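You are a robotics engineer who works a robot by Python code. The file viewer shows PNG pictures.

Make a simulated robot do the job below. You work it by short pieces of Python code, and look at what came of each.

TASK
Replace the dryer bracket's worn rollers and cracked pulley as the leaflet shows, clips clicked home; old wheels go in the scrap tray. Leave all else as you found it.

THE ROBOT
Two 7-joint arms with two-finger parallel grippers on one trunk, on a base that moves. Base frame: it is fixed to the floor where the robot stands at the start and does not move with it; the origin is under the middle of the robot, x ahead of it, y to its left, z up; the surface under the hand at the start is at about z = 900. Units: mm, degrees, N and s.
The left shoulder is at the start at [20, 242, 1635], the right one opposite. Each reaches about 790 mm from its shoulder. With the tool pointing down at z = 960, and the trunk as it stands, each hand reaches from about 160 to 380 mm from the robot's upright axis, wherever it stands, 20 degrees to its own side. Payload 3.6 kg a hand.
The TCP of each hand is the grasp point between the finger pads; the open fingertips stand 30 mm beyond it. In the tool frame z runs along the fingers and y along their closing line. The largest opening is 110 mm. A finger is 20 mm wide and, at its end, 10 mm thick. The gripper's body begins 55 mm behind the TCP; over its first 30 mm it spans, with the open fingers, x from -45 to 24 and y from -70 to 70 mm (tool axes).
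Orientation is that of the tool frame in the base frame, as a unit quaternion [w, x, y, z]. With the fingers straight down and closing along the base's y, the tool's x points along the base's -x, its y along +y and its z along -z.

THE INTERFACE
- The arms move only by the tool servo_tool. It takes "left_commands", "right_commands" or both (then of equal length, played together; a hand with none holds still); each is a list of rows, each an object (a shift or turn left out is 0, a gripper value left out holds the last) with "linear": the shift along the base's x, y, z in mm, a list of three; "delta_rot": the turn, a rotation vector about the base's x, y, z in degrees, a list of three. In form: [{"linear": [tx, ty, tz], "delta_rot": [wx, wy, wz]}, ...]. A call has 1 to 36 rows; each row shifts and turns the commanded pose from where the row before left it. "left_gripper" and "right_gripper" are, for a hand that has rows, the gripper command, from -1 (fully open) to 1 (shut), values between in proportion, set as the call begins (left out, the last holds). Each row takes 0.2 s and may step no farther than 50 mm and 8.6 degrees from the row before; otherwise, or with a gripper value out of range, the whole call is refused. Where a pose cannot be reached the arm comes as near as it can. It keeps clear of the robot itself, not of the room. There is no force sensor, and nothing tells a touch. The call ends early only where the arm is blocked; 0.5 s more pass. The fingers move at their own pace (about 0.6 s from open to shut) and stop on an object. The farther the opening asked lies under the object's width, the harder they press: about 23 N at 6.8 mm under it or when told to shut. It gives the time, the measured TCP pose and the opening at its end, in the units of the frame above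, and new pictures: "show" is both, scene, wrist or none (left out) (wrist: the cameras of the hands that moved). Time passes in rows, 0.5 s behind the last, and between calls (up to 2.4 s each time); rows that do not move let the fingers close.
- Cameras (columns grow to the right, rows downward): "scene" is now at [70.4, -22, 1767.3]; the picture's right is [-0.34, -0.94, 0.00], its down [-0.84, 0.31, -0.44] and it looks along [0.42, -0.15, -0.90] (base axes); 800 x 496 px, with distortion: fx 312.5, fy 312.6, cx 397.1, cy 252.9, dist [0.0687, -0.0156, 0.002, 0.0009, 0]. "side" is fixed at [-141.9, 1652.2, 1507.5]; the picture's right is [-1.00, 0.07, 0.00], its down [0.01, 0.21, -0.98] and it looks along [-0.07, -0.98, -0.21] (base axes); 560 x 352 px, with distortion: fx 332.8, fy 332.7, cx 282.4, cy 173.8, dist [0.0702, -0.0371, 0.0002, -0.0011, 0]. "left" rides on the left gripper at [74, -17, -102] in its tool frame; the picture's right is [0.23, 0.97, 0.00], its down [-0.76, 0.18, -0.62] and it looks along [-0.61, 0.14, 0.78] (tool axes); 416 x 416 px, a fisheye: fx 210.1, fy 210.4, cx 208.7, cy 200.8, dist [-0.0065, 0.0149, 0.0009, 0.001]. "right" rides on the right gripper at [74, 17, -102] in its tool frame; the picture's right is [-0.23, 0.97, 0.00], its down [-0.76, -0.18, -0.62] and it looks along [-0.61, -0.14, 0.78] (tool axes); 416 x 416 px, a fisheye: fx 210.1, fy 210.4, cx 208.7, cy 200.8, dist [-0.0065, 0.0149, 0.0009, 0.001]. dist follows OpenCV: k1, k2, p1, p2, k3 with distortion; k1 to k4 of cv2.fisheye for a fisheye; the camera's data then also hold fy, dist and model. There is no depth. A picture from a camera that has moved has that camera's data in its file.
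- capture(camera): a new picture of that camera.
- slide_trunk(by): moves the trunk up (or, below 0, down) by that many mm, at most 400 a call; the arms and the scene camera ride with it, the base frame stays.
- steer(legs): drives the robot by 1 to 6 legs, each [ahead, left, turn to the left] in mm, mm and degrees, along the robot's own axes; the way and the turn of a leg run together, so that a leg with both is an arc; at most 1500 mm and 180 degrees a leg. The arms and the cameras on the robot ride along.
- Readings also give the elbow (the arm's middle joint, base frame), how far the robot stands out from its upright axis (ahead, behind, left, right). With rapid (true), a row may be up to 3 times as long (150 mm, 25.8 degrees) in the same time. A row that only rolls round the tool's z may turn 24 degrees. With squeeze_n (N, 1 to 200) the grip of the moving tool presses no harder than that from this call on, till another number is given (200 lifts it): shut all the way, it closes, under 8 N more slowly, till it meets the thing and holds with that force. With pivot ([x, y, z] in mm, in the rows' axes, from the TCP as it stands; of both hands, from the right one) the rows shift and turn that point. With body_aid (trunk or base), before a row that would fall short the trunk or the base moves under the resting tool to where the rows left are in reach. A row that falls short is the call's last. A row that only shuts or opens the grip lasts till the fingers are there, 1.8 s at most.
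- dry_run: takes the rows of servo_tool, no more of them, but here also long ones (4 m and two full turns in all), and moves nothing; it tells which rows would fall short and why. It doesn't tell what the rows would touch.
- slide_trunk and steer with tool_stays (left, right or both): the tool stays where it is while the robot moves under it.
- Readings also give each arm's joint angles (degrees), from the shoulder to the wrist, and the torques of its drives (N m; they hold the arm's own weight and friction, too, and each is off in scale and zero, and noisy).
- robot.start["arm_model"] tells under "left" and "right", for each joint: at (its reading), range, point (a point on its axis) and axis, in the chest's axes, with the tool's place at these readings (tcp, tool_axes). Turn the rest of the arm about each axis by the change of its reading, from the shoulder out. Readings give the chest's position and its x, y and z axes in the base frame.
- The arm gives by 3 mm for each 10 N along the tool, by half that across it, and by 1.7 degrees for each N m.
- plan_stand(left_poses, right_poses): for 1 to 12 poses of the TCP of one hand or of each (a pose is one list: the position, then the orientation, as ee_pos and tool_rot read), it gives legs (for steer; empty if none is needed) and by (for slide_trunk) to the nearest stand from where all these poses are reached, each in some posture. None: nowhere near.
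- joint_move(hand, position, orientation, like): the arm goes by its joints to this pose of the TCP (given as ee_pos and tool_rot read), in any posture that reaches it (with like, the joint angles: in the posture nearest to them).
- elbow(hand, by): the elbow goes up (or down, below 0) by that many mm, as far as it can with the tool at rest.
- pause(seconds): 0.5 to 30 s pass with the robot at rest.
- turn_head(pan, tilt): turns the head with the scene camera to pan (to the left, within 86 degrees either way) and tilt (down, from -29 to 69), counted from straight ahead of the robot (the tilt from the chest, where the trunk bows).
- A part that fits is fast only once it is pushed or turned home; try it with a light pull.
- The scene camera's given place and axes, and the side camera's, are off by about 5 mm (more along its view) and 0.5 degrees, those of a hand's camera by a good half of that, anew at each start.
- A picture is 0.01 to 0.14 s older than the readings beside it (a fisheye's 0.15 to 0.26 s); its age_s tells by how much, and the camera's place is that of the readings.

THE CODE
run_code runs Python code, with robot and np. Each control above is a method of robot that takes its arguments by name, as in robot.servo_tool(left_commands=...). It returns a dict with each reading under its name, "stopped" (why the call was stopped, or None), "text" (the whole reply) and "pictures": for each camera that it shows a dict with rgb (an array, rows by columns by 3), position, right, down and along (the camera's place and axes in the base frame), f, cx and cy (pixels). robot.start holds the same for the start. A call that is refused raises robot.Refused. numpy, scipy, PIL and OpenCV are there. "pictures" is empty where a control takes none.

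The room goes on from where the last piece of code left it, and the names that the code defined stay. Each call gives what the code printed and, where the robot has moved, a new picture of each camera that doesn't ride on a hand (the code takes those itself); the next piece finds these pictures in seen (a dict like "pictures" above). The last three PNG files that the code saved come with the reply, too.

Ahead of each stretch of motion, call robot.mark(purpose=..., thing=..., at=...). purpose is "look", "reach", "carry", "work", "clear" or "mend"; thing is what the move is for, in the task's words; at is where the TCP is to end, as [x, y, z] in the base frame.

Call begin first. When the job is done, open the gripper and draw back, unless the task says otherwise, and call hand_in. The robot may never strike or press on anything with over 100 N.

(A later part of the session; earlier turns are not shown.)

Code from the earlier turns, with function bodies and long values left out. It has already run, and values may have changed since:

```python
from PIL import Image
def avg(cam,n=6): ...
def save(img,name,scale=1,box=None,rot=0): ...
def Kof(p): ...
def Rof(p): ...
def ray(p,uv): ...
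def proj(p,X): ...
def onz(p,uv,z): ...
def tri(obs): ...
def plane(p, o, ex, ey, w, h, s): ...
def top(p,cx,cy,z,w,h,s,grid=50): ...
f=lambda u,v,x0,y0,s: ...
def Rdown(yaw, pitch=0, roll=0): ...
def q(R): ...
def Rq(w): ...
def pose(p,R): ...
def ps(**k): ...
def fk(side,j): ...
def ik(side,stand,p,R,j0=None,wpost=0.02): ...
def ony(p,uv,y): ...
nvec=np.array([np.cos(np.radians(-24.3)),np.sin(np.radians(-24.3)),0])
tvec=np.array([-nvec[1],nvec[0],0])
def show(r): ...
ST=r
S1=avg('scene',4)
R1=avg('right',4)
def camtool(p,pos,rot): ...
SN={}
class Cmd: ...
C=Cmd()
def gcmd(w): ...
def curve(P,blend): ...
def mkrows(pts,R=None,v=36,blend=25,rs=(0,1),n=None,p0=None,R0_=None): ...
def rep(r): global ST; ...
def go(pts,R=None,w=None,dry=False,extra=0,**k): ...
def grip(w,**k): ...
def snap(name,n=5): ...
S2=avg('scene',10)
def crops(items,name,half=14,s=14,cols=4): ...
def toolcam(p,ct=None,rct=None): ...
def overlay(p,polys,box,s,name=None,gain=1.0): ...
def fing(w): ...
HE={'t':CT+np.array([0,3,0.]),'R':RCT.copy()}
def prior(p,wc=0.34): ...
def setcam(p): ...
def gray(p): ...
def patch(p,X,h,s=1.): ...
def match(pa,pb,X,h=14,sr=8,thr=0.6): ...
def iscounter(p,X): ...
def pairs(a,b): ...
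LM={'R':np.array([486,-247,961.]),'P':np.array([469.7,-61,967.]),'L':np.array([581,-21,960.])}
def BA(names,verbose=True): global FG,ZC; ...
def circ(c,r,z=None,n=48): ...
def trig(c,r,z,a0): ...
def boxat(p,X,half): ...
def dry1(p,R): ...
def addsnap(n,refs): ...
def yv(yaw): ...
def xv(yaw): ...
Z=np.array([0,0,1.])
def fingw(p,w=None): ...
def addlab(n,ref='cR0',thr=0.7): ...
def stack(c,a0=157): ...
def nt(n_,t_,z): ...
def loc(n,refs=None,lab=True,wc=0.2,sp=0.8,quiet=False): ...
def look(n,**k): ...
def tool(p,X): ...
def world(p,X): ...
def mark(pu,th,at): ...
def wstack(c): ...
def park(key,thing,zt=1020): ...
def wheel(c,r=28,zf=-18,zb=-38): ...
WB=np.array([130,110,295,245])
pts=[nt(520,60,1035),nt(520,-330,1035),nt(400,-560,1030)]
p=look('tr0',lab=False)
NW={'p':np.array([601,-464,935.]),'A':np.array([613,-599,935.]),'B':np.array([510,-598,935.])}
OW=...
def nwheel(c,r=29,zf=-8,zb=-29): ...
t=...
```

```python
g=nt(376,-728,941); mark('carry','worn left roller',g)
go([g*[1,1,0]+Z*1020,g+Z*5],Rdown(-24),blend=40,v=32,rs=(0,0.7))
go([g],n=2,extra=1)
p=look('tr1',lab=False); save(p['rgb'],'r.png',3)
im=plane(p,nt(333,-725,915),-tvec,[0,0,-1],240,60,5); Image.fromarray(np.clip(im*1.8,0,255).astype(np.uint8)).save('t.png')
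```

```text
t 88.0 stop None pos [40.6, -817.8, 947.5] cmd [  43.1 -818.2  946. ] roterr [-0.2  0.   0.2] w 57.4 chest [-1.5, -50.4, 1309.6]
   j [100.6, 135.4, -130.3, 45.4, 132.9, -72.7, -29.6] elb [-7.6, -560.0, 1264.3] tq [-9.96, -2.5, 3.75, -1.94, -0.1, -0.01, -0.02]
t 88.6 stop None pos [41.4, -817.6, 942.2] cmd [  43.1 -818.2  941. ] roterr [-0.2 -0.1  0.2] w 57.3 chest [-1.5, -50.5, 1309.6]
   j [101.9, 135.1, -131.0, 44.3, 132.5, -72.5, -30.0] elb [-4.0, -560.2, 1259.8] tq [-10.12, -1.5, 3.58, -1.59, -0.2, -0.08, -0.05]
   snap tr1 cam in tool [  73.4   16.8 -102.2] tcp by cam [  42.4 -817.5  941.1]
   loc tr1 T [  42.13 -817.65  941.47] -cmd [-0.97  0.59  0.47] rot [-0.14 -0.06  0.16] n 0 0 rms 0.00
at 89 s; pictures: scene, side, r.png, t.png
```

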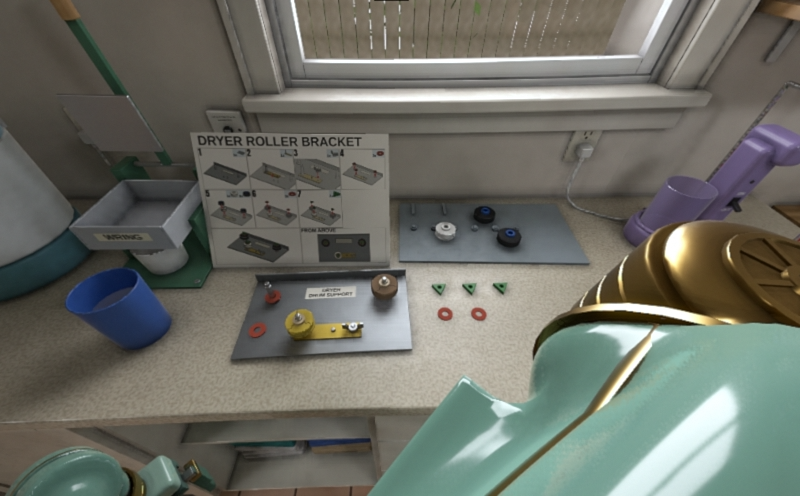

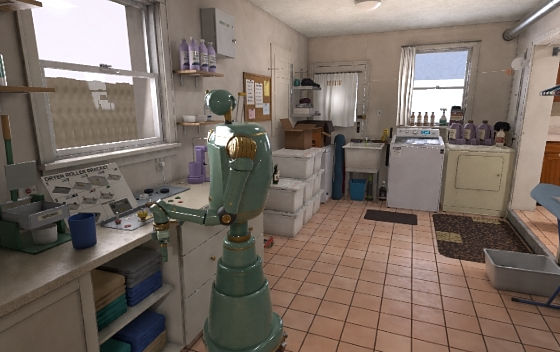

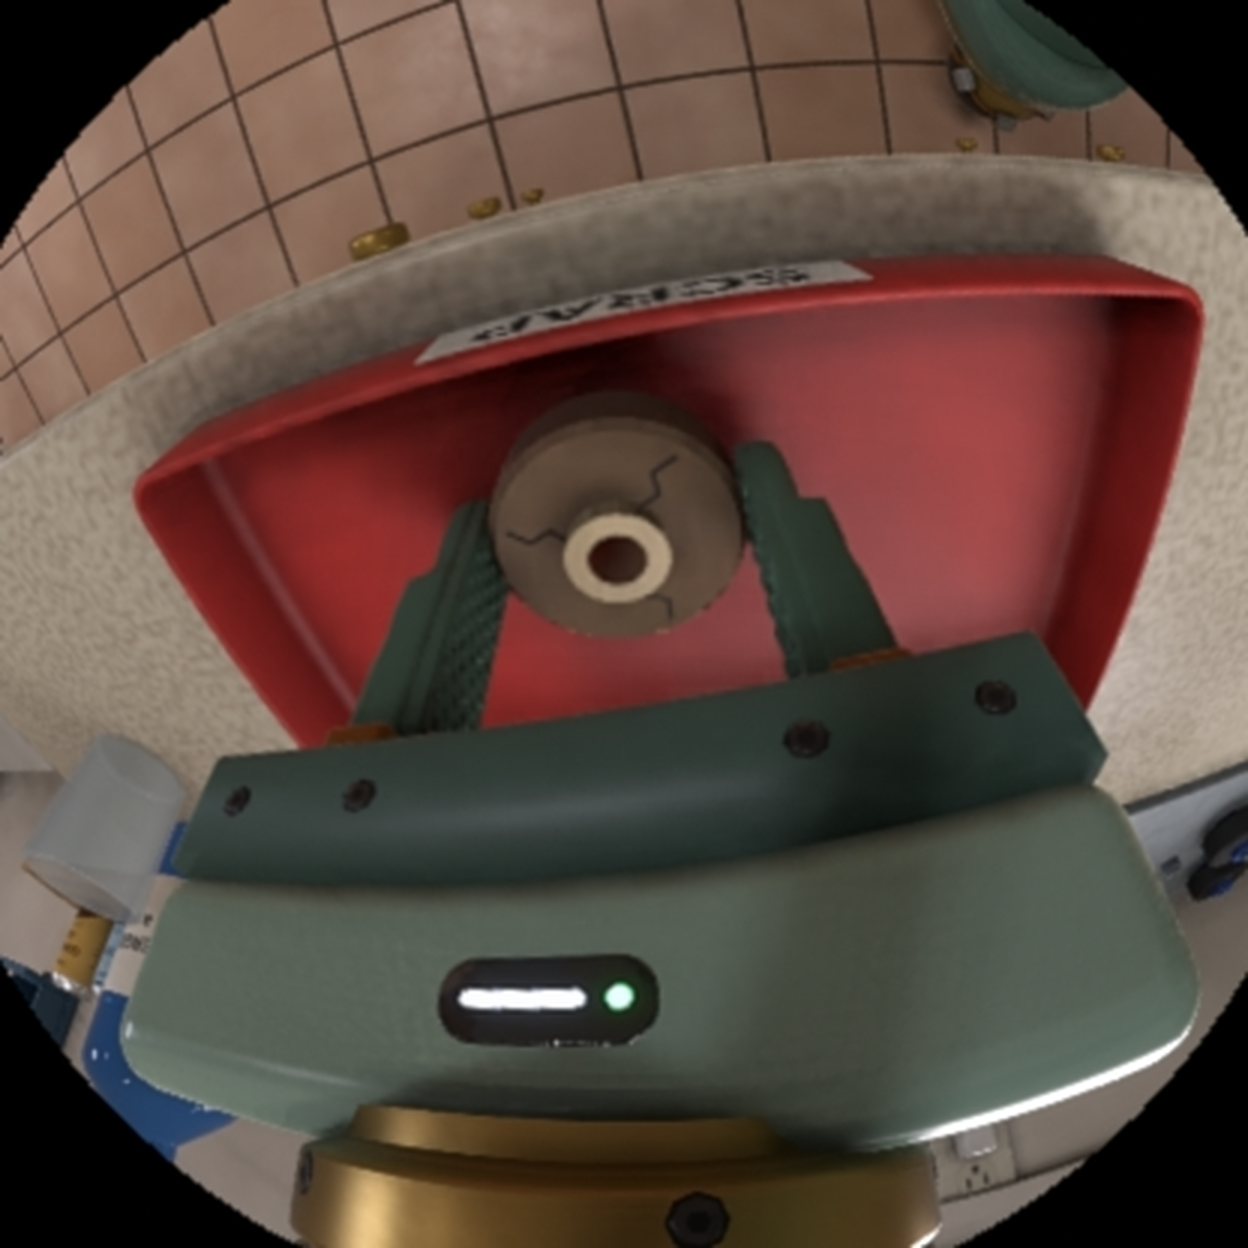

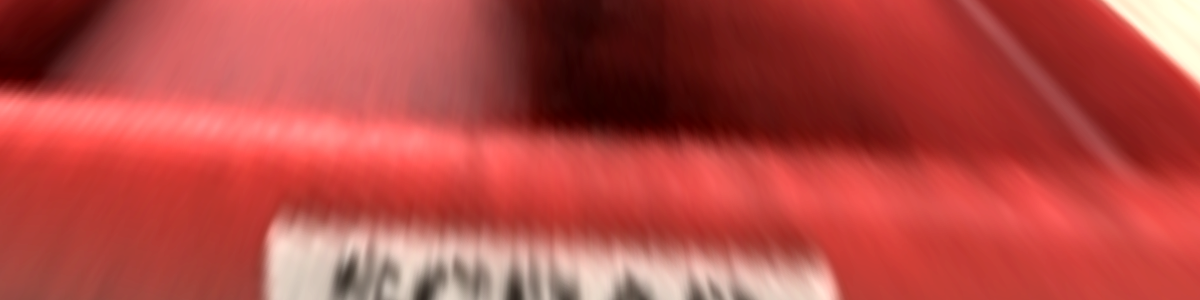

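```python
S3=avg('scene',4)
for a,b,c in [((275,210),(258,152),(243,98)),((620,208),(662,148),(710,93)),((277,217),(259,160),(245,110))]:
    X,e=tri([(S1,a),(S2,b),(S3,c)]); print('sill',X,'n',X@nvec,'t',X@tvec,e)
print('wall n',[x@nvec for x in onz(S3,[(480,198),(600,199)],900)])
for k in NW: print(k,NW[k]@nvec,NW[k]@tvec)
gB=NW['B']*[1,1,0]+Z*945
go([C.p*[1,1,0]+Z*1015,gB*[1,1,0]+Z*1020,gB+Z*35],Rdown(-23),dry=True,blend=[45,30],v=42)
```

```text
sill [ 925.9  -92.5 1200. ] n 881.9180579469682 t 296.6888340538845 [array([1.6, 0. ]), array([-1.1, -0.8]), array([-1. ,  0.7])]
sill [  483.3 -1038.7  1198.5] n 867.8635099288128 t -747.7626000993345 [array([-0.4, -0.1]), array([-0.1, -0.3]), array([0.7, 0.4])]
sill [ 922.2  -89.2 1177.4] n 877.2282814503392 t 298.1838066733769 [array([ 0.7, -0.2]), array([-0.3,  0.1]), array([-0.6, -0. ])]
wall n [np.float64(914.1657949070462), np.float64(896.3536928321475)]
p 737.3246331697255 -181.46573354185657
A 803.944407109651 -299.4181901567603
B 710.1758078799929 -340.48533719563574
18 every row is in reach
at 89 s; pictures: scene, side
```

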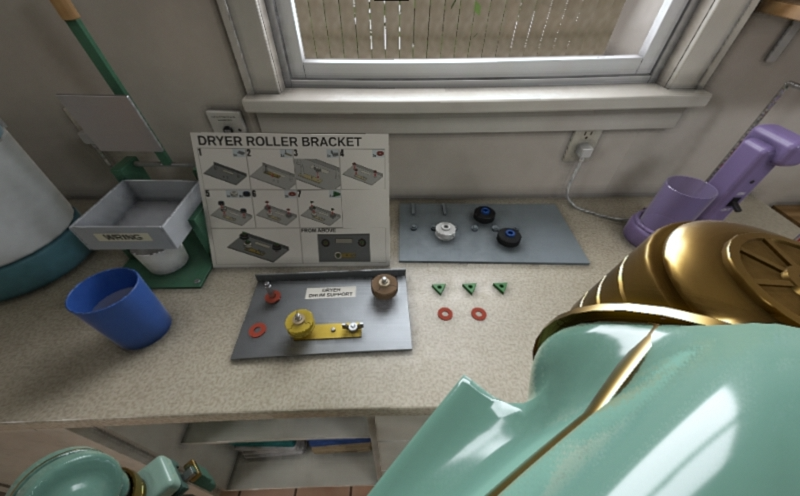

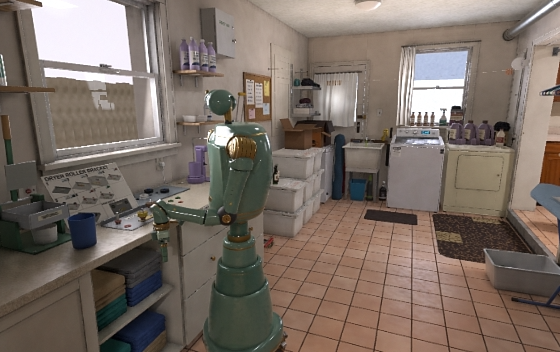

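```python
mark('clear','worn left roller',C.p+Z*60)
grip(72); p=snap('tr2'); t1=overlay(p,[],WB,4,gain=1.3)
gB=NW['B']*[1,1,0]+Z*944.5; mark('reach','new roller',gB)
pts=[C.p*[1,1,0]+Z*1015,nt(450,-540,1020),gB*[1,1,0]+Z*1020,gB+Z*30]
go(pts,Rdown(-23),w=76,blend=[45,100,35],v=42,extra=1)
REFS2=['R1','a2','cR0','cLq','cPq']
p=look('nB0',refs=REFS2,lab=False)
def nwheel(c,r=29,zf=-6,zb=-26): return [([c],(255,0,255)),(circ(c,r,c[2]+zf),(255,255,255)),(circ(c,r,c[2]+zb),(255,255,0)),(circ(c,11.5),(0,255,255))]
t2=overlay(p,nwheel(NW['B'])+fingw(p),WB-[0,15,0,15],4,gain=1.6)
Image.fromarray(np.hstack([t1,t2])).save('c.png'); save(p['rgb'],'r.png',3)
```

```text
t 89.2 stop None pos [41.1, -817.5, 941.8] cmd [  43.1 -818.2  941. ] roterr [-0.2  0.   0.2] w 72.0 chest [-1.6, -50.4, 1309.6]
   j [102.0, 135.1, -131.1, 44.2, 132.5, -72.5, -30.0] elb [-5.9, -562.0, 1257.1] tq [-9.92, -2.74, 3.84, -1.84, -0.06, -0.03, 0.0]
   snap tr2 cam in tool [  73.6   16.8 -101.9] tcp by cam [  41.9 -817.4  940.4]
t 93.4 stop None pos [506.6, -602.9, 974.9] cmd [ 507.1 -602.6  974.5] roterr [ 0.2 -0.   0.2] w 76.1 chest [-0.6, -50.3, 1312.4]
   j [51.9, 86.0, -75.7, 61.9, 122.9, -76.7, 37.8] elb [248.8, -543.4, 1281.5] tq [7.61, 12.44, 5.08, -0.49, -0.16, 0.02, 0.04]
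   snap nB0 cam in tool [  72.6   16.1 -102.3] tcp by cam [ 508.1 -603.8  973.9]
   loc nB0 T [ 506.13 -603.3   975.04] -cmd [-1.02 -0.74  0.54] rot [0.12 0.07 0.07] n 4 0 rms 0.34
at 93 s; pictures: scene, side, c.png, r.png
```

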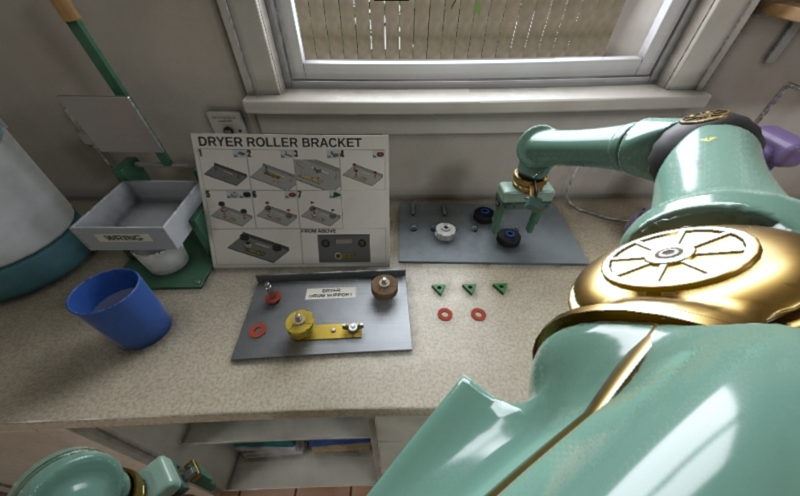

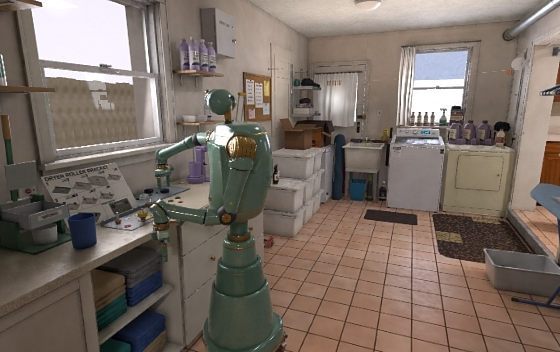

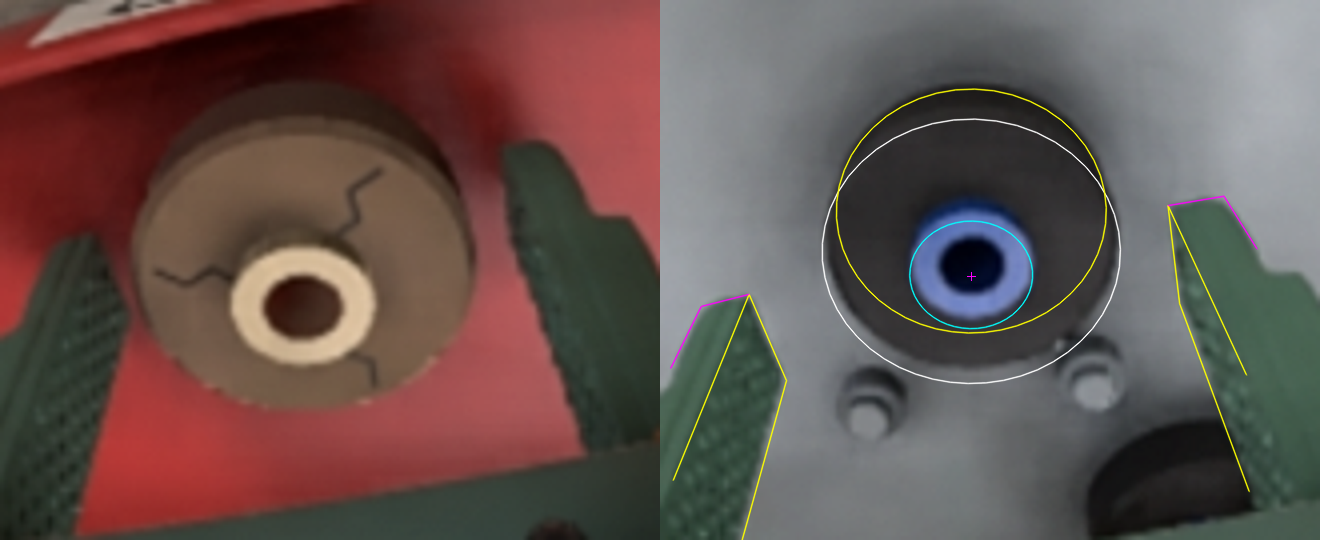

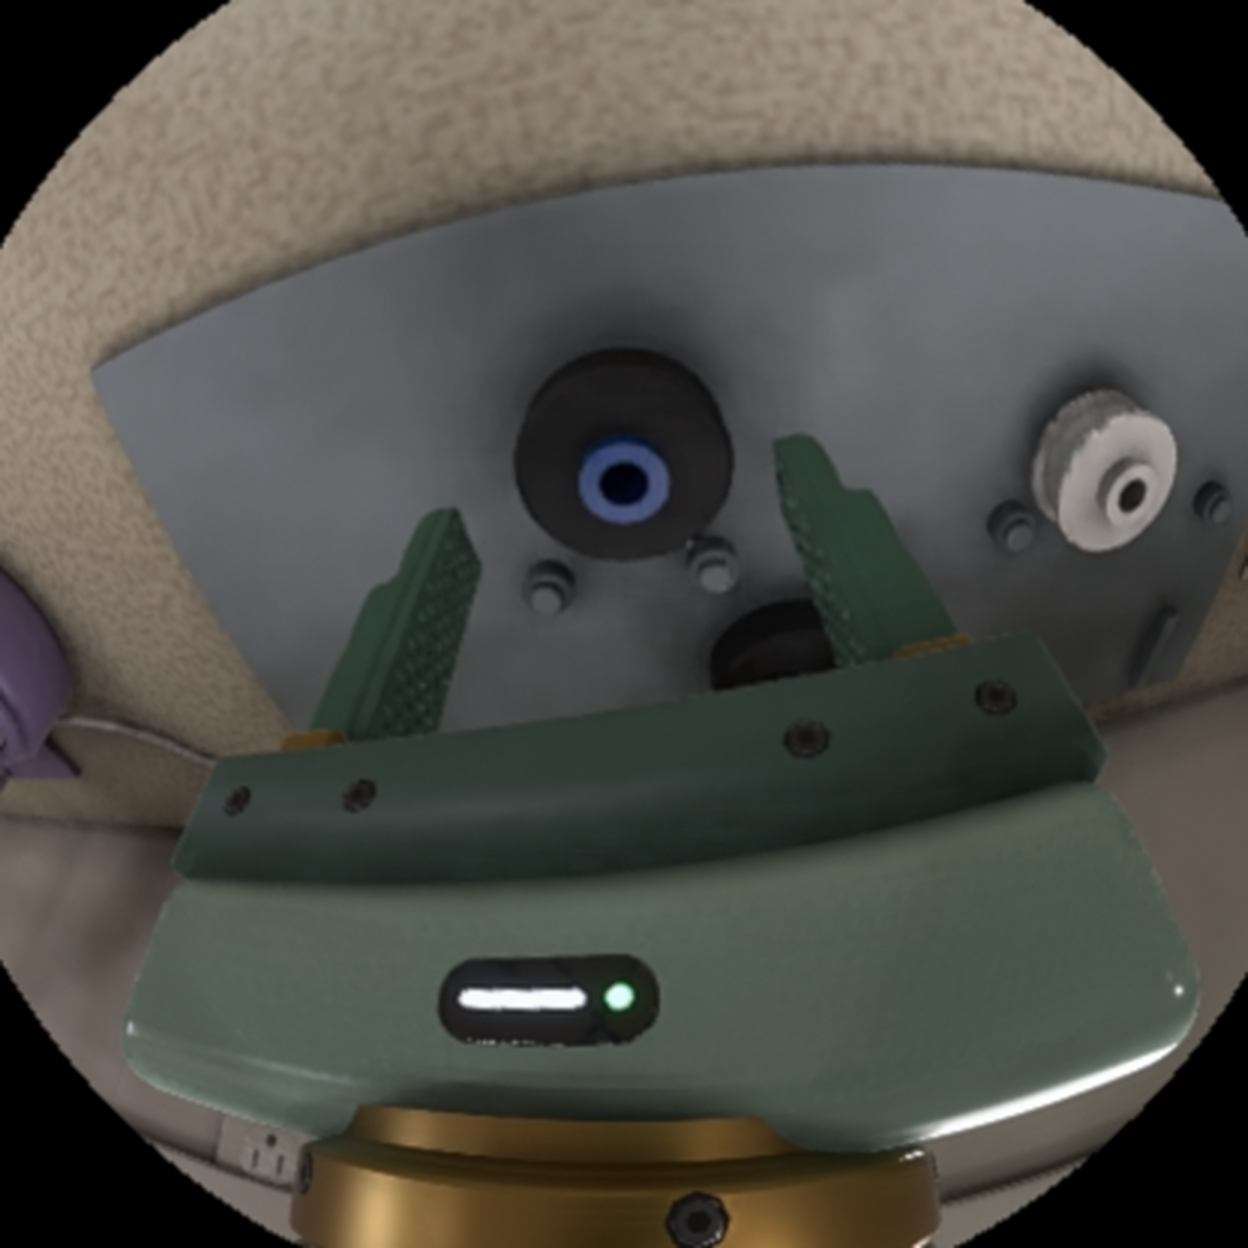

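```python
OW['B'].append(('nB0',f(312,265,130,95,4))); OW['p'].append(('nB0',f(1133,495,0,0,3)))
for k in 'Bp':
    X,e=tri([(SN[n],uv) for n,uv in OW[k]]); print(k,X,e)
Xb=onz(SN['nB0'],[OW['B'][-1][1]],937)[0]; print(Xb, onz(SN['nB0'],[OW['p'][-1][1]],937.3))
d=Xb-SN['nB0']['T']; gB=C.p+d*[1,1,0]; gB[2]=944.5
go([gB],v=12); grip(0)
p=look('nB1',refs=REFS2,lab=False); t1=overlay(p,fingw(p),WB,4,gain=1.6)
Image.fromarray(np.hstack([t1,overlay(SN['oL2'],[],WB,4,gain=1.3)])).save('c.png')
```

```text
B [ 506.4 -601.8  937.1] [array([ 0.1, -0.2]), array([-0.1, -0.7]), array([-0.2, -0.3]), array([0.5, 0. ]), array([0.1, 1.8])]
p [ 597.  -468.8  937.2] [array([ 0. , -0.3]), array([ 0. , -0.4]), array([-0.1, -0.5]), array([0. , 0.1]), array([0.9, 1.7])]
[ 505.2 -601.   937. ] [[ 594.3 -469.7  937.3]]
t 94.4 stop None pos [504.9, -599.8, 944.7] cmd [ 506.2 -600.2  944.5] roterr [ 0.2 -0.   0.2] w 76.1 chest [-0.8, -50.3, 1312.4]
   j [49.1, 83.2, -76.9, 59.2, 122.8, -72.0, 35.2] elb [255.7, -537.4, 1268.2] tq [7.69, 13.2, 4.98, -0.85, -0.15, 0.01, 0.04]
t 95.4 stop None pos [504.9, -599.7, 944.6] cmd [ 506.2 -600.2  944.5] roterr [0.2 0.1 0.2] w 57.2 chest [-0.8, -50.3, 1312.4]
   j [49.1, 83.2, -76.9, 59.2, 122.9, -72.1, 35.2] elb [253.4, -539.0, 1270.0] tq [7.81, 13.1, 4.87, -0.85, -0.04, 0.01, -0.02]
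   snap nB1 cam in tool [  72.5   16.3 -102. ] tcp by cam [ 506.5 -600.4  943.3]
   loc nB1 T [ 505.82 -600.23  944.14] -cmd [-0.39 -0.01 -0.36] rot [0.11 0.03 0.07] n 0 0 rms 0.00
at 95 s; pictures: scene, side, c.png
```

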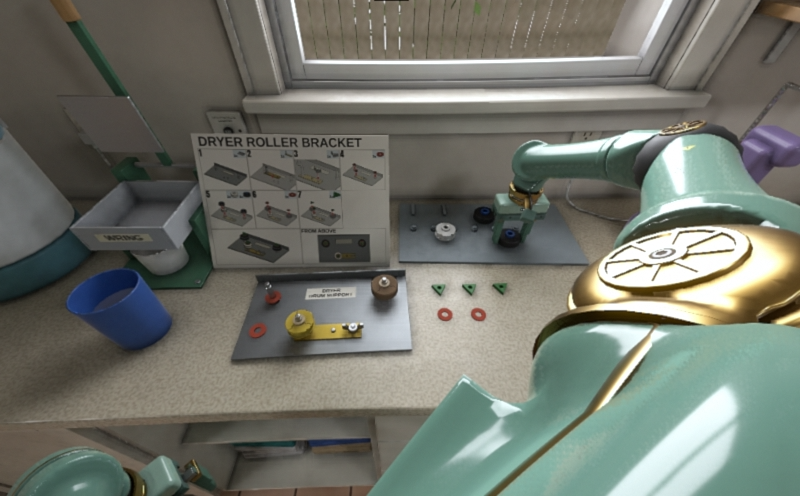

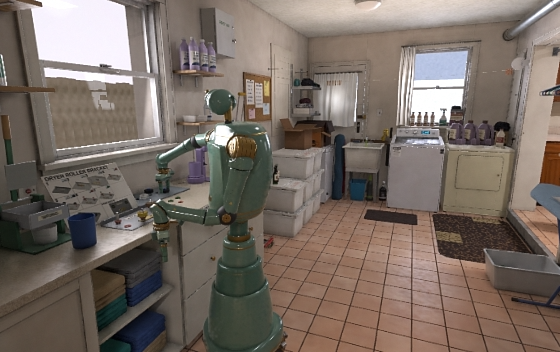

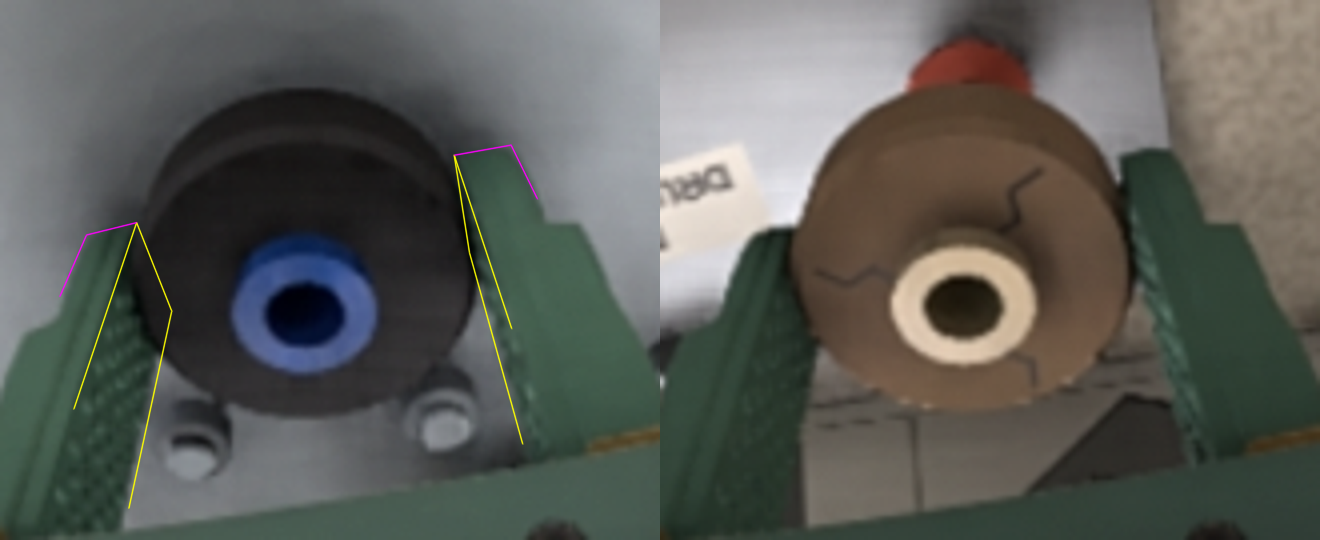

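```python
from scipy.ndimage import map_coordinates
def fitcirc(p,c,r,sign,chan=None,sr=1.6,fixr=False,arc=(0,360),cam=None):
    # circle in a plane z=c[2] of the frame of cam; sign=+1: brighter outward
    cam=p if cam is None else cam; c=np.array(c,float)
    I=p['rgb'].astype(float); I=I.sum(2) if chan is None else I@np.array(chan,float)
    for it in range(4):
        a=np.radians(np.arange(arc[0],arc[1],6.)); dr=np.linspace(-sr,sr,33)
        P=np.stack([c[0]+np.outer(np.cos(a),r+dr),c[1]+np.outer(np.sin(a),r+dr),np.full((len(a),33),c[2])],-1)
        uv=proj(cam,P.reshape(-1,3)); v=map_coordinates(I,[uv[:,1],uv[:,0]],order=3).reshape(len(a),33)
        gr=np.gradient(v,axis=1)*sign; mx=gr.max(1); w=np.clip(gr-0.4*mx[:,None],0,None)
        ok=mx>0.3*np.median(mx); e=(w*dr).sum(1)/np.maximum(w.sum(1),1e-9)
        A=np.c_[np.cos(a),np.sin(a),np.ones(len(a))*(not fixr)][ok]; b=e[ok]; W=np.ones(len(b))
        for k in range(5):
            x=np.linalg.lstsq(A*W[:,None],b*W,rcond=None)[0]; rr=b-A@x; W=1/np.sqrt(1+(rr/0.15)**2)
        c[:2]+=x[:2]; r+=x[2]
    return c,r,np.median(abs(rr))
def tc(p): return toolcam(p,HE['t'],HE['R'])
def inhand(p,uv,z): return onz(tc(p),[uv],z)[0]
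def inh(p,uv,z,r,sign,**k):
    c,r,e=fitcirc(p,inhand(p,uv,z),r,sign,cam=tc(p),**k); print('   in hand',np.round(c,2).tolist(),'r %.2f e %.2f'%(r,e)); return c
inh(SN['oL2'],f(303,306,130,110,4),7.2,6.3,1); inh(SN['oL2'],f(303,306,130,110,4),7.2,11.5,-1)
print('old: axle in tool',tool(SN['oL1'],LM['L']), inhand(SN['oL1'],f(304,357,130,110,4),959.67-964.8))
inh(SN['nB1'],f(305,313,130,110,4),7.0,6.3,1); hB=inh(SN['nB1'],f(305,313,130,110,4),7.0,11.5,-1)
R_=Rdown(-23)
hov=LM['L']*[1,1,0]-R_.apply(hB*[1,1,0])+Z*1012; mark('carry','new roller for the left axle',hov-Z*52)
pts=[C.p*[1,1,0]+Z*1030,nt(545,-150,1035),hov+Z*20,hov]
go(pts,R_,blend=[45,90,12],v=40,extra=2)
p=look('nB2'); inh(p,f(305,313,130,110,4),7.0,6.3,1); hB=inh(p,f(305,313,130,110,4),7.0,11.5,-1)
print('bore - axle',world(p,hB)-LM['L'])
save(p['rgb'],'r.png',3)
```

```text
in hand [0.17, 0.07, 7.2] r 6.18 e 0.06
   in hand [0.16, 0.1, 7.2] r 11.17 e 0.07
old: axle in tool [ 0.2 -0.4 -5.1] [ 0.2  0.2 -5.1]
   in hand [-1.21, -0.03, 7.0] r 6.26 e 0.06
   in hand [-1.21, -0.11, 7.0] r 11.33 e 0.07
t 100.3 stop None pos [574.5, -21.8, 1012.5] cmd [ 576.4  -21.8 1012. ] roterr [ 0.2 -0.   0.2] w 57.2 chest [-0.8, -50.0, 1312.6]
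   j [74.4, 21.8, -74.8, 62.1, 105.2, -107.3, 115.7] elb [402.5, -252.6, 1219.6] tq [19.74, 1.0, 5.68, 2.15, 0.0, -0.03, -0.03]
   snap nB2 cam in tool [  73.2   15.8 -102.2] tcp by cam [ 575.3  -22.7 1011.4]
   loc nB2 T [ 574.79  -21.7  1011.99] -cmd [-1.62  0.15 -0.01] rot [0.14 0.01 0.19] n 26 3 rms 0.32
   in hand [-1.15, -0.07, 7.0] r 6.23 e 0.05
   in hand [-1.18, -0.11, 7.0] r 11.33 e 0.06
bore - axle [-1.6  0.2 40.2]
at 100 s; pictures: scene, side, r.png
```

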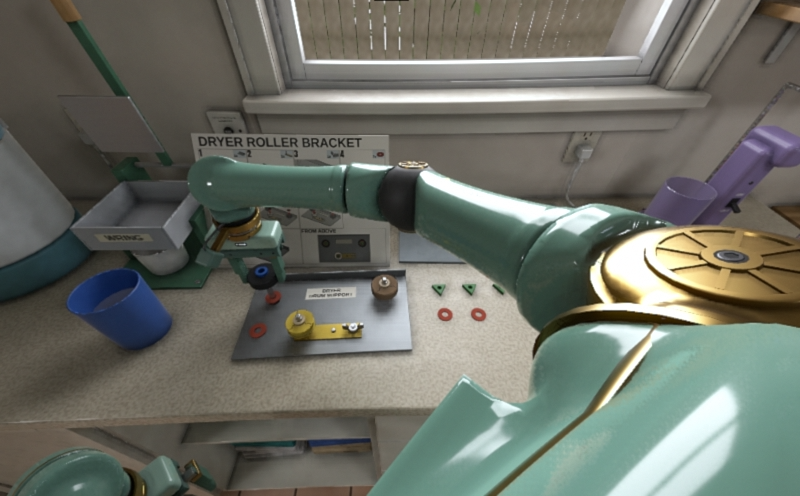

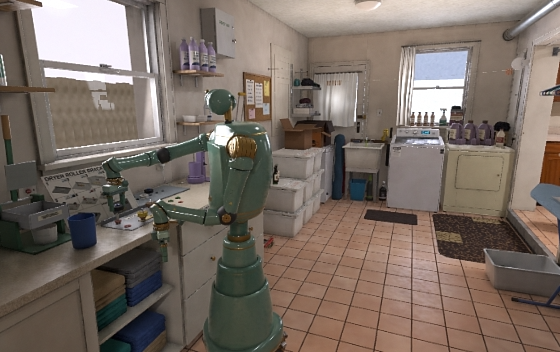

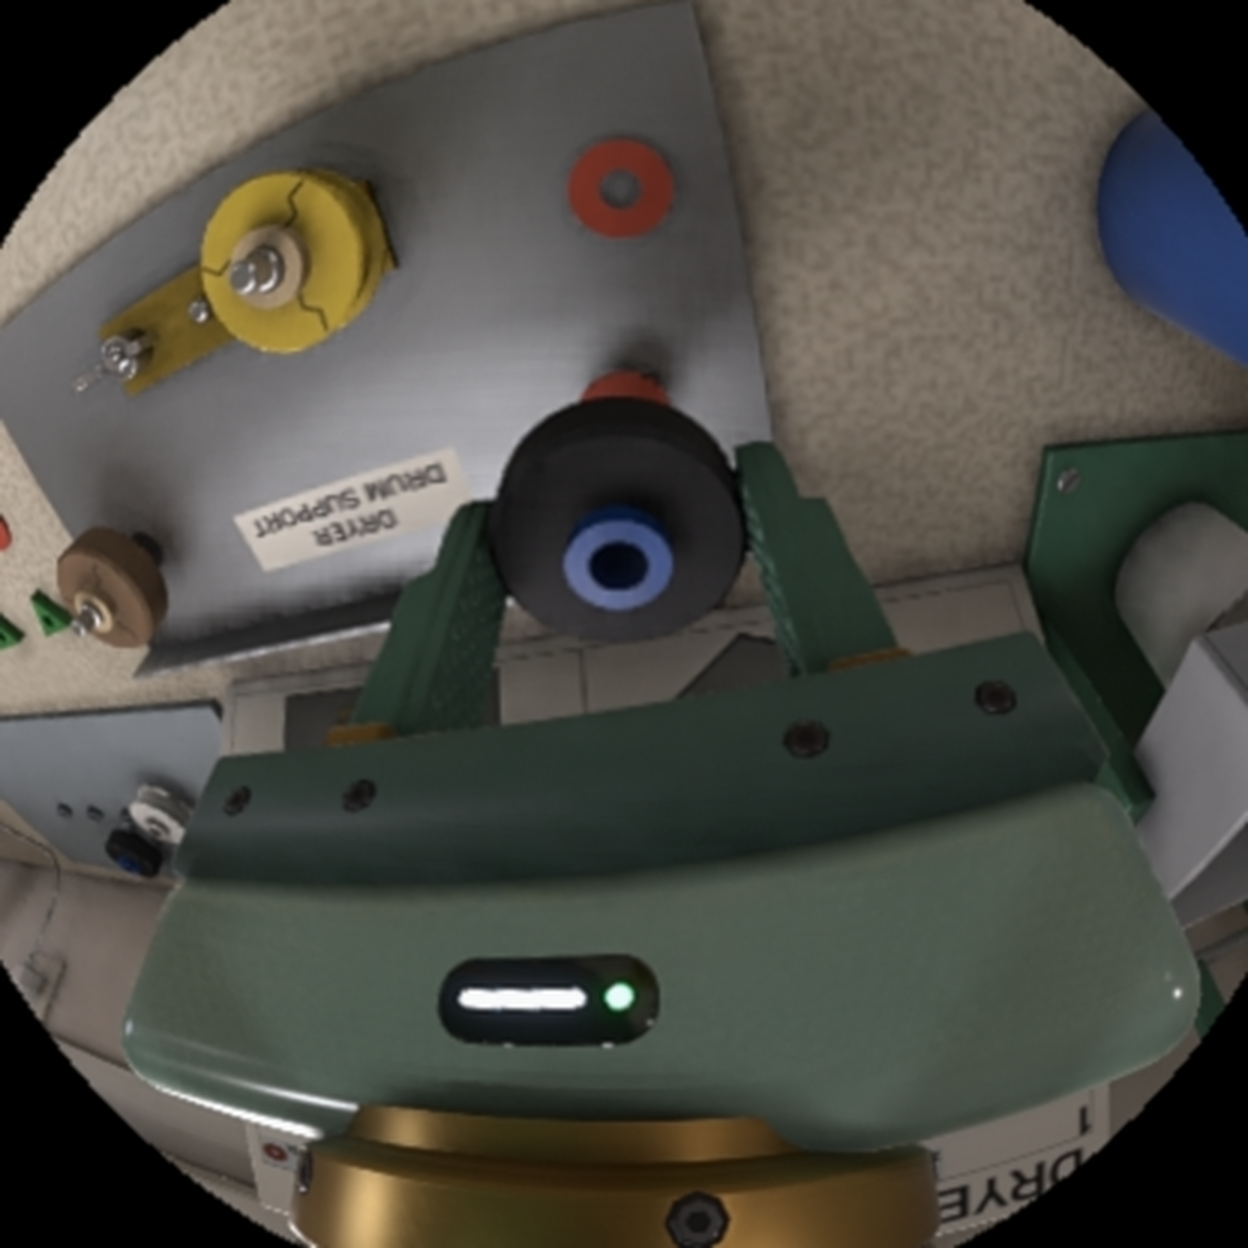

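```python
p=SN['nB2']
crops([(p,LM['P']),(p,LM['R']),(SN['oL0'],LM['L']),(SN['oL0'],LM['P'])],'c.png',half=12,s=16)
for z in (916,918,920):
    print(z,fitcirc(p,LM['L']*[1,1,0]+Z*z,16,-1,chan=(1,-.5,-.5),arc=(95,220),fixr=True,sr=3))
for n in ['nB2','oL0','wLq']:
    c=onz(SN[n],[{'nB2':(207,62.5),'oL0':None,'wLq':f(279,275,160,125,6)}[n]],908)[0] if n!='oL0' else c
    print(n,fitcirc(SN[n],c,16,-1,chan=(1,-.5,-.5)))
```

```text
916 (array([578.4, -22.4, 916. ]), np.float64(16.0), np.float64(0.11254697700444259))
918 (array([578., -22., 918.]), np.float64(16.0), np.float64(0.11593397405670312))
920 (array([577.5, -21.7, 920. ]), np.float64(16.0), np.float64(0.10762523984392622))
nB2 (array([517.2,  20.6, 908. ]), np.float64(15.81412914408572), np.float64(0.03268742492848564))
oL0 (array([517.2,  20.2, 908. ]), np.float64(15.855988879143277), np.float64(0.036875359287437036))
wLq (array([516.7,  20.6, 908. ]), np.float64(15.883086074531167), np.float64(0.13189572822998183))
at 100 s; pictures: c.png
```

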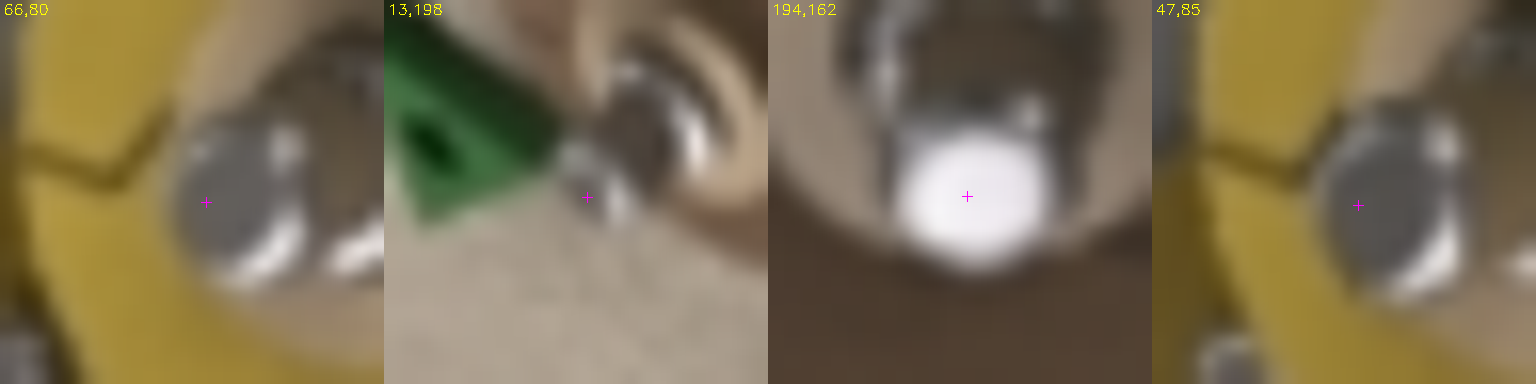

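```python
LM['L']=np.array([577.6,-22.1,964.8])
go([C.p+[1.4,0.2,-2],C.p+[1.4,0.2,-15]],blend=1,n=5,extra=1)
p=look('nB3'); hB=inh(p,f(305,313,130,110,4),7.0,11.5,-1); print('bore - axle',world(p,hB)-LM['L'])
overlay(p,[],WB,5,'c.png',gain=1.5);
```

```text
t 101.6 stop None pos [577.7, -22.2, 997.5] cmd [577.8 -21.6 997. ] roterr [0.2 0.1 0.2] w 57.2 chest [-0.8, -50.1, 1312.6]
   j [73.1, 20.7, -74.6, 59.4, 103.0, -105.0, 113.0] elb [400.3, -251.3, 1213.3] tq [20.28, 0.68, 5.45, 2.81, -0.12, 0.05, 0.02]
   snap nB3 cam in tool [  74.7   16.3 -102.2] tcp by cam [577.3 -22.  996.4]
   loc nB3 T [577.5  -21.94 996.93] -cmd [-0.31 -0.29 -0.07] rot [ 0.16 -0.01  0.24] n 14 3 rms 0.29
   in hand [-1.18, -0.11, 7.0] r 11.33 e 0.07
bore - axle [ 0.9 -0.4 25.1]
at 102 s; pictures: scene, side, c.png
```

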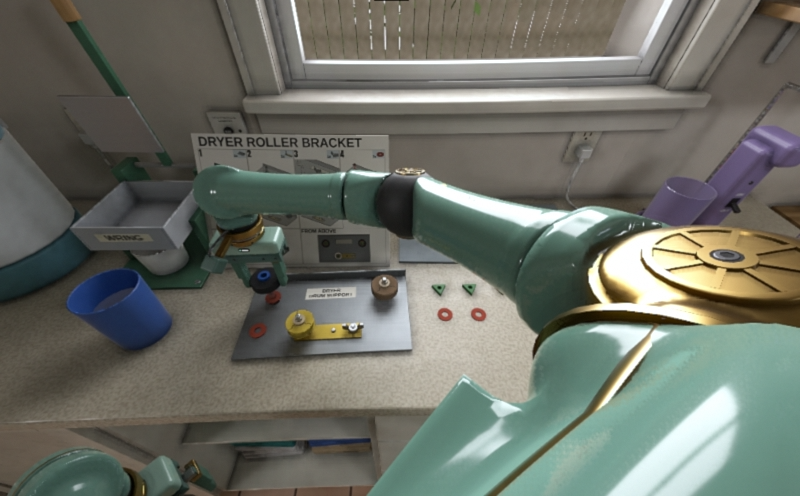

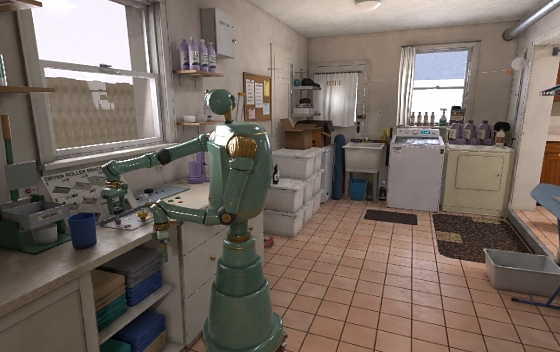

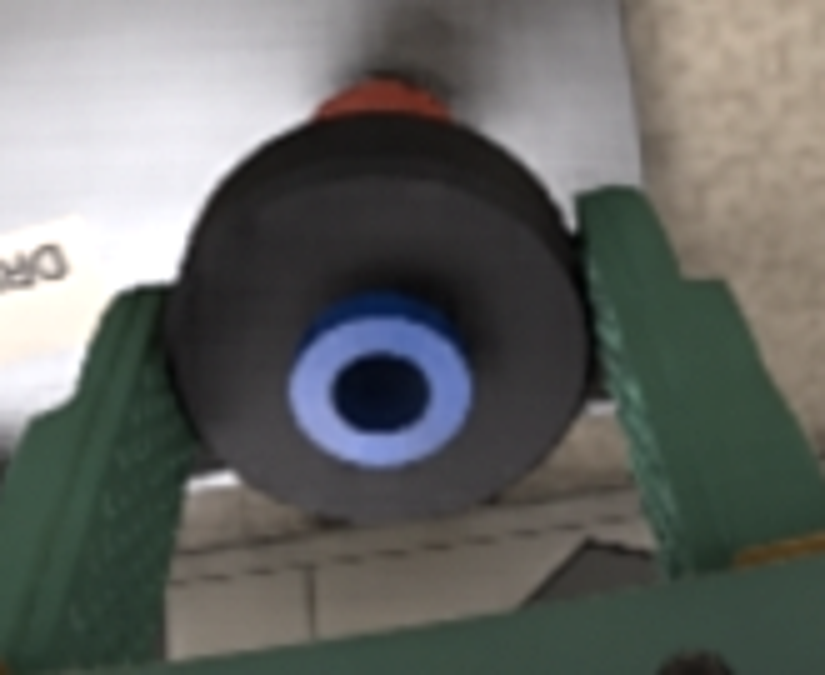

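```python
go([C.p+[-.6,.3,-2],C.p+[-.6,.3,-12]],blend=1,n=4)
lag=ST['right_ee_pos'][2]-C.p[2]; print('lag',lag)
if lag<2.5:
    go([C.p*[1,1,0]+Z*959.3],n=5,extra=1)
p=look('nB4'); hB=inh(p,f(305,313,130,110,4),7.0,11.5,-1); print('hub top - axle tip',world(p,hB)-LM['L'])
Image.fromarray(np.hstack([overlay(p,[],WB,4,gain=1.5),overlay(SN['oL1'],[],WB,4,gain=1.5)])).save('c.png')
```

```text
t 102.7 stop None pos [576.1, -21.5, 987.0] cmd [577.2 -21.3 985. ] roterr [ 0.3 -0.2  0.2] w 57.2 chest [-0.6, -49.8, 1312.6]
   j [72.1, 20.4, -74.7, 58.8, 101.5, -103.4, 112.1] elb [396.2, -248.5, 1211.9] tq [18.6, -0.02, 4.85, 2.61, 0.35, -0.28, 0.02]
lag 2.0
t 104.0 stop None pos [576.6, -21.4, 961.0] cmd [577.2 -21.3 959.3] roterr [ 0.3 -0.2  0.2] w 57.2 chest [-0.4, -49.8, 1312.6]
   j [69.8, 18.9, -74.7, 55.5, 98.4, -99.7, 108.8] elb [393.3, -244.0, 1195.9] tq [18.6, 0.28, 4.6, 3.05, 0.34, -0.38, 0.04]
   snap nB4 cam in tool [  72.8   14.9 -100.9] tcp by cam [577.5 -23.3 958.6]
   loc nB4 T [577.25 -21.81 961.05] -cmd [ 0.04 -0.47  1.75] rot [ 0.27 -0.15  0.19] n 9 3 rms 0.35
   in hand [-1.17, -0.11, 7.0] r 11.32 e 0.05
hub top - axle tip [  0.7  -0.2 -10.7]
at 104 s; pictures: scene, side, c.png
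```

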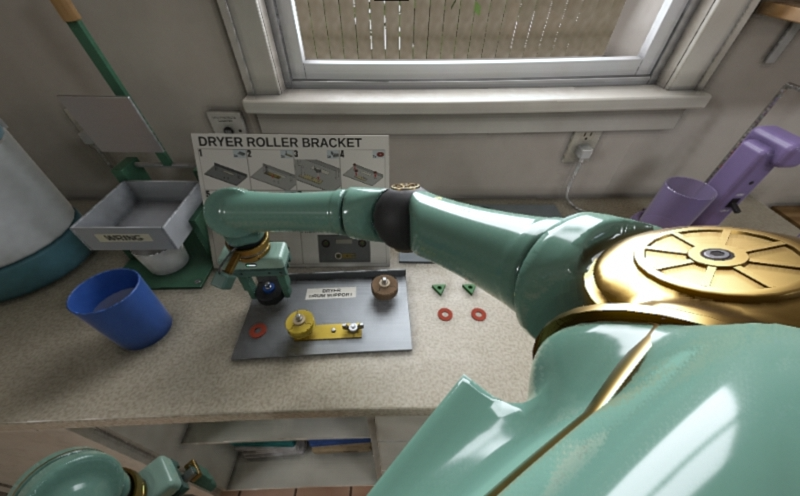

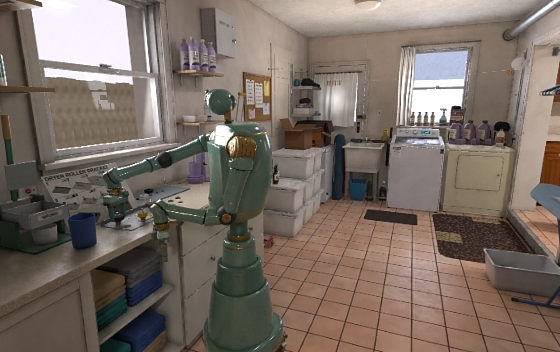

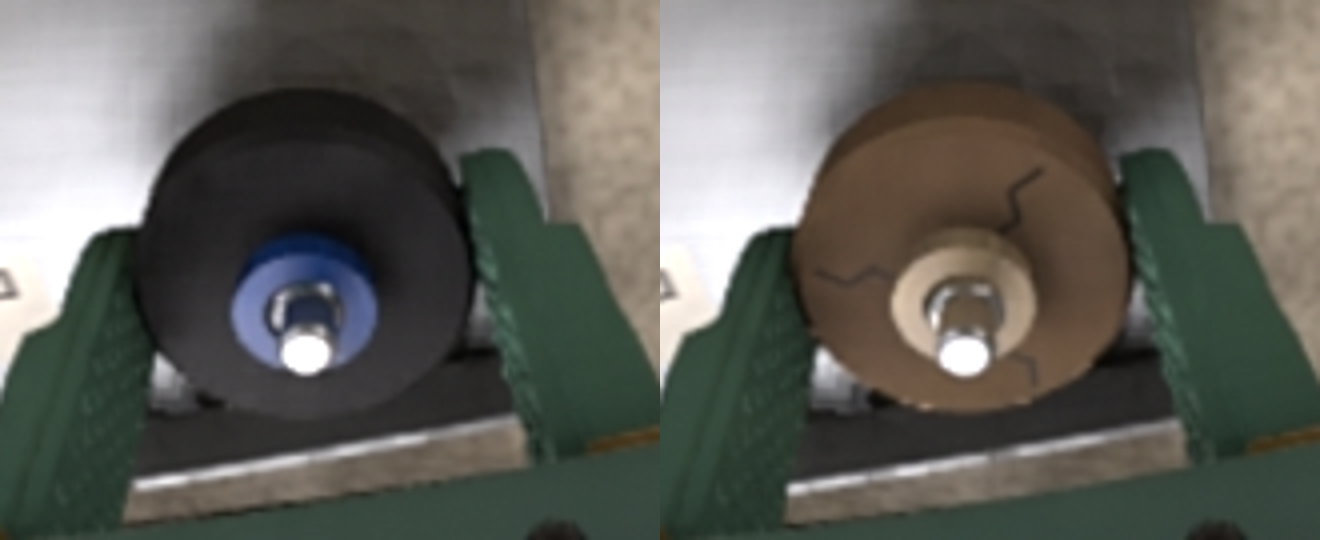

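```python
go([C.p-Z*3],n=2)
mark('clear','new roller for the left axle',C.p+Z*50)
go([C.p+Z*3],w=74,n=2,extra=1)
p=look('nB5')
def hubz(p,L,r=11.3,sign=-1,z0=-12.3,**k):
    # height at which the hub's outer circle is centred on the axle
    out=[]
    for z in (z0-2,z0,z0+2):
        c,rr,e=fitcirc(p,L+Z*z,r,sign,**k); out.append((z,np.round(c[:2]-L[:2],2).tolist(),round(rr,2)))
    print(out)
hubz(p,LM['L'],arc=(-130,85)); hubz(SN['oL1'],LM['L'],arc=(-130,85))
Image.fromarray(np.hstack([overlay(p,[],np.array([175,155,240,220]),10,gain=1.5),overlay(SN['oL1'],[],np.array([175,155,240,220]),10,gain=1.5)])).save('c.png')
```

```text
t 104.6 stop None pos [575.3, -21.5, 958.1] cmd [577.2 -21.3 956.3] roterr [ 0.3 -0.2  0. ] w 57.2 chest [-0.9, -50.1, 1312.7]
   j [69.7, 18.8, -74.7, 55.2, 98.2, -99.4, 108.6] elb [392.1, -240.2, 1195.3] tq [15.35, -0.57, 3.72, 2.37, 0.33, -0.22, -0.04]
t 105.4 stop None pos [574.5, -23.7, 960.7] cmd [577.2 -21.3 959.3] roterr [-0.1  0.   0. ] w 74.3 chest [-0.8, -50.1, 1312.6]
   j [69.9, 18.8, -74.8, 55.5, 98.7, -100.3, 109.2] elb [392.1, -240.2, 1195.3] tq [20.1, 0.47, 5.15, 2.32, 0.03, -0.1, 0.02]
   snap nB5 cam in tool [  72.2   17.8 -102.3] tcp by cam [577.  -23.1 959.7]
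   loc nB5 T [575.81 -22.44 958.57] -cmd [-1.4  -1.09 -0.73] rot [-0.1   0.01  0.22] n 5 3 rms 0.32
[(-14.3, [1.13, -0.65], np.float64(11.25)), (-12.3, [-0.03, 0.19], np.float64(11.04)), (-10.3, [-1.19, 1.04], np.float64(10.83))]
[(-14.3, [1.1, -0.6], np.float64(11.44)), (-12.3, [-0.0, 0.24], np.float64(11.23)), (-10.3, [-1.11, 1.07], np.float64(11.02))]
at 105 s; pictures: scene, side, c.png
```

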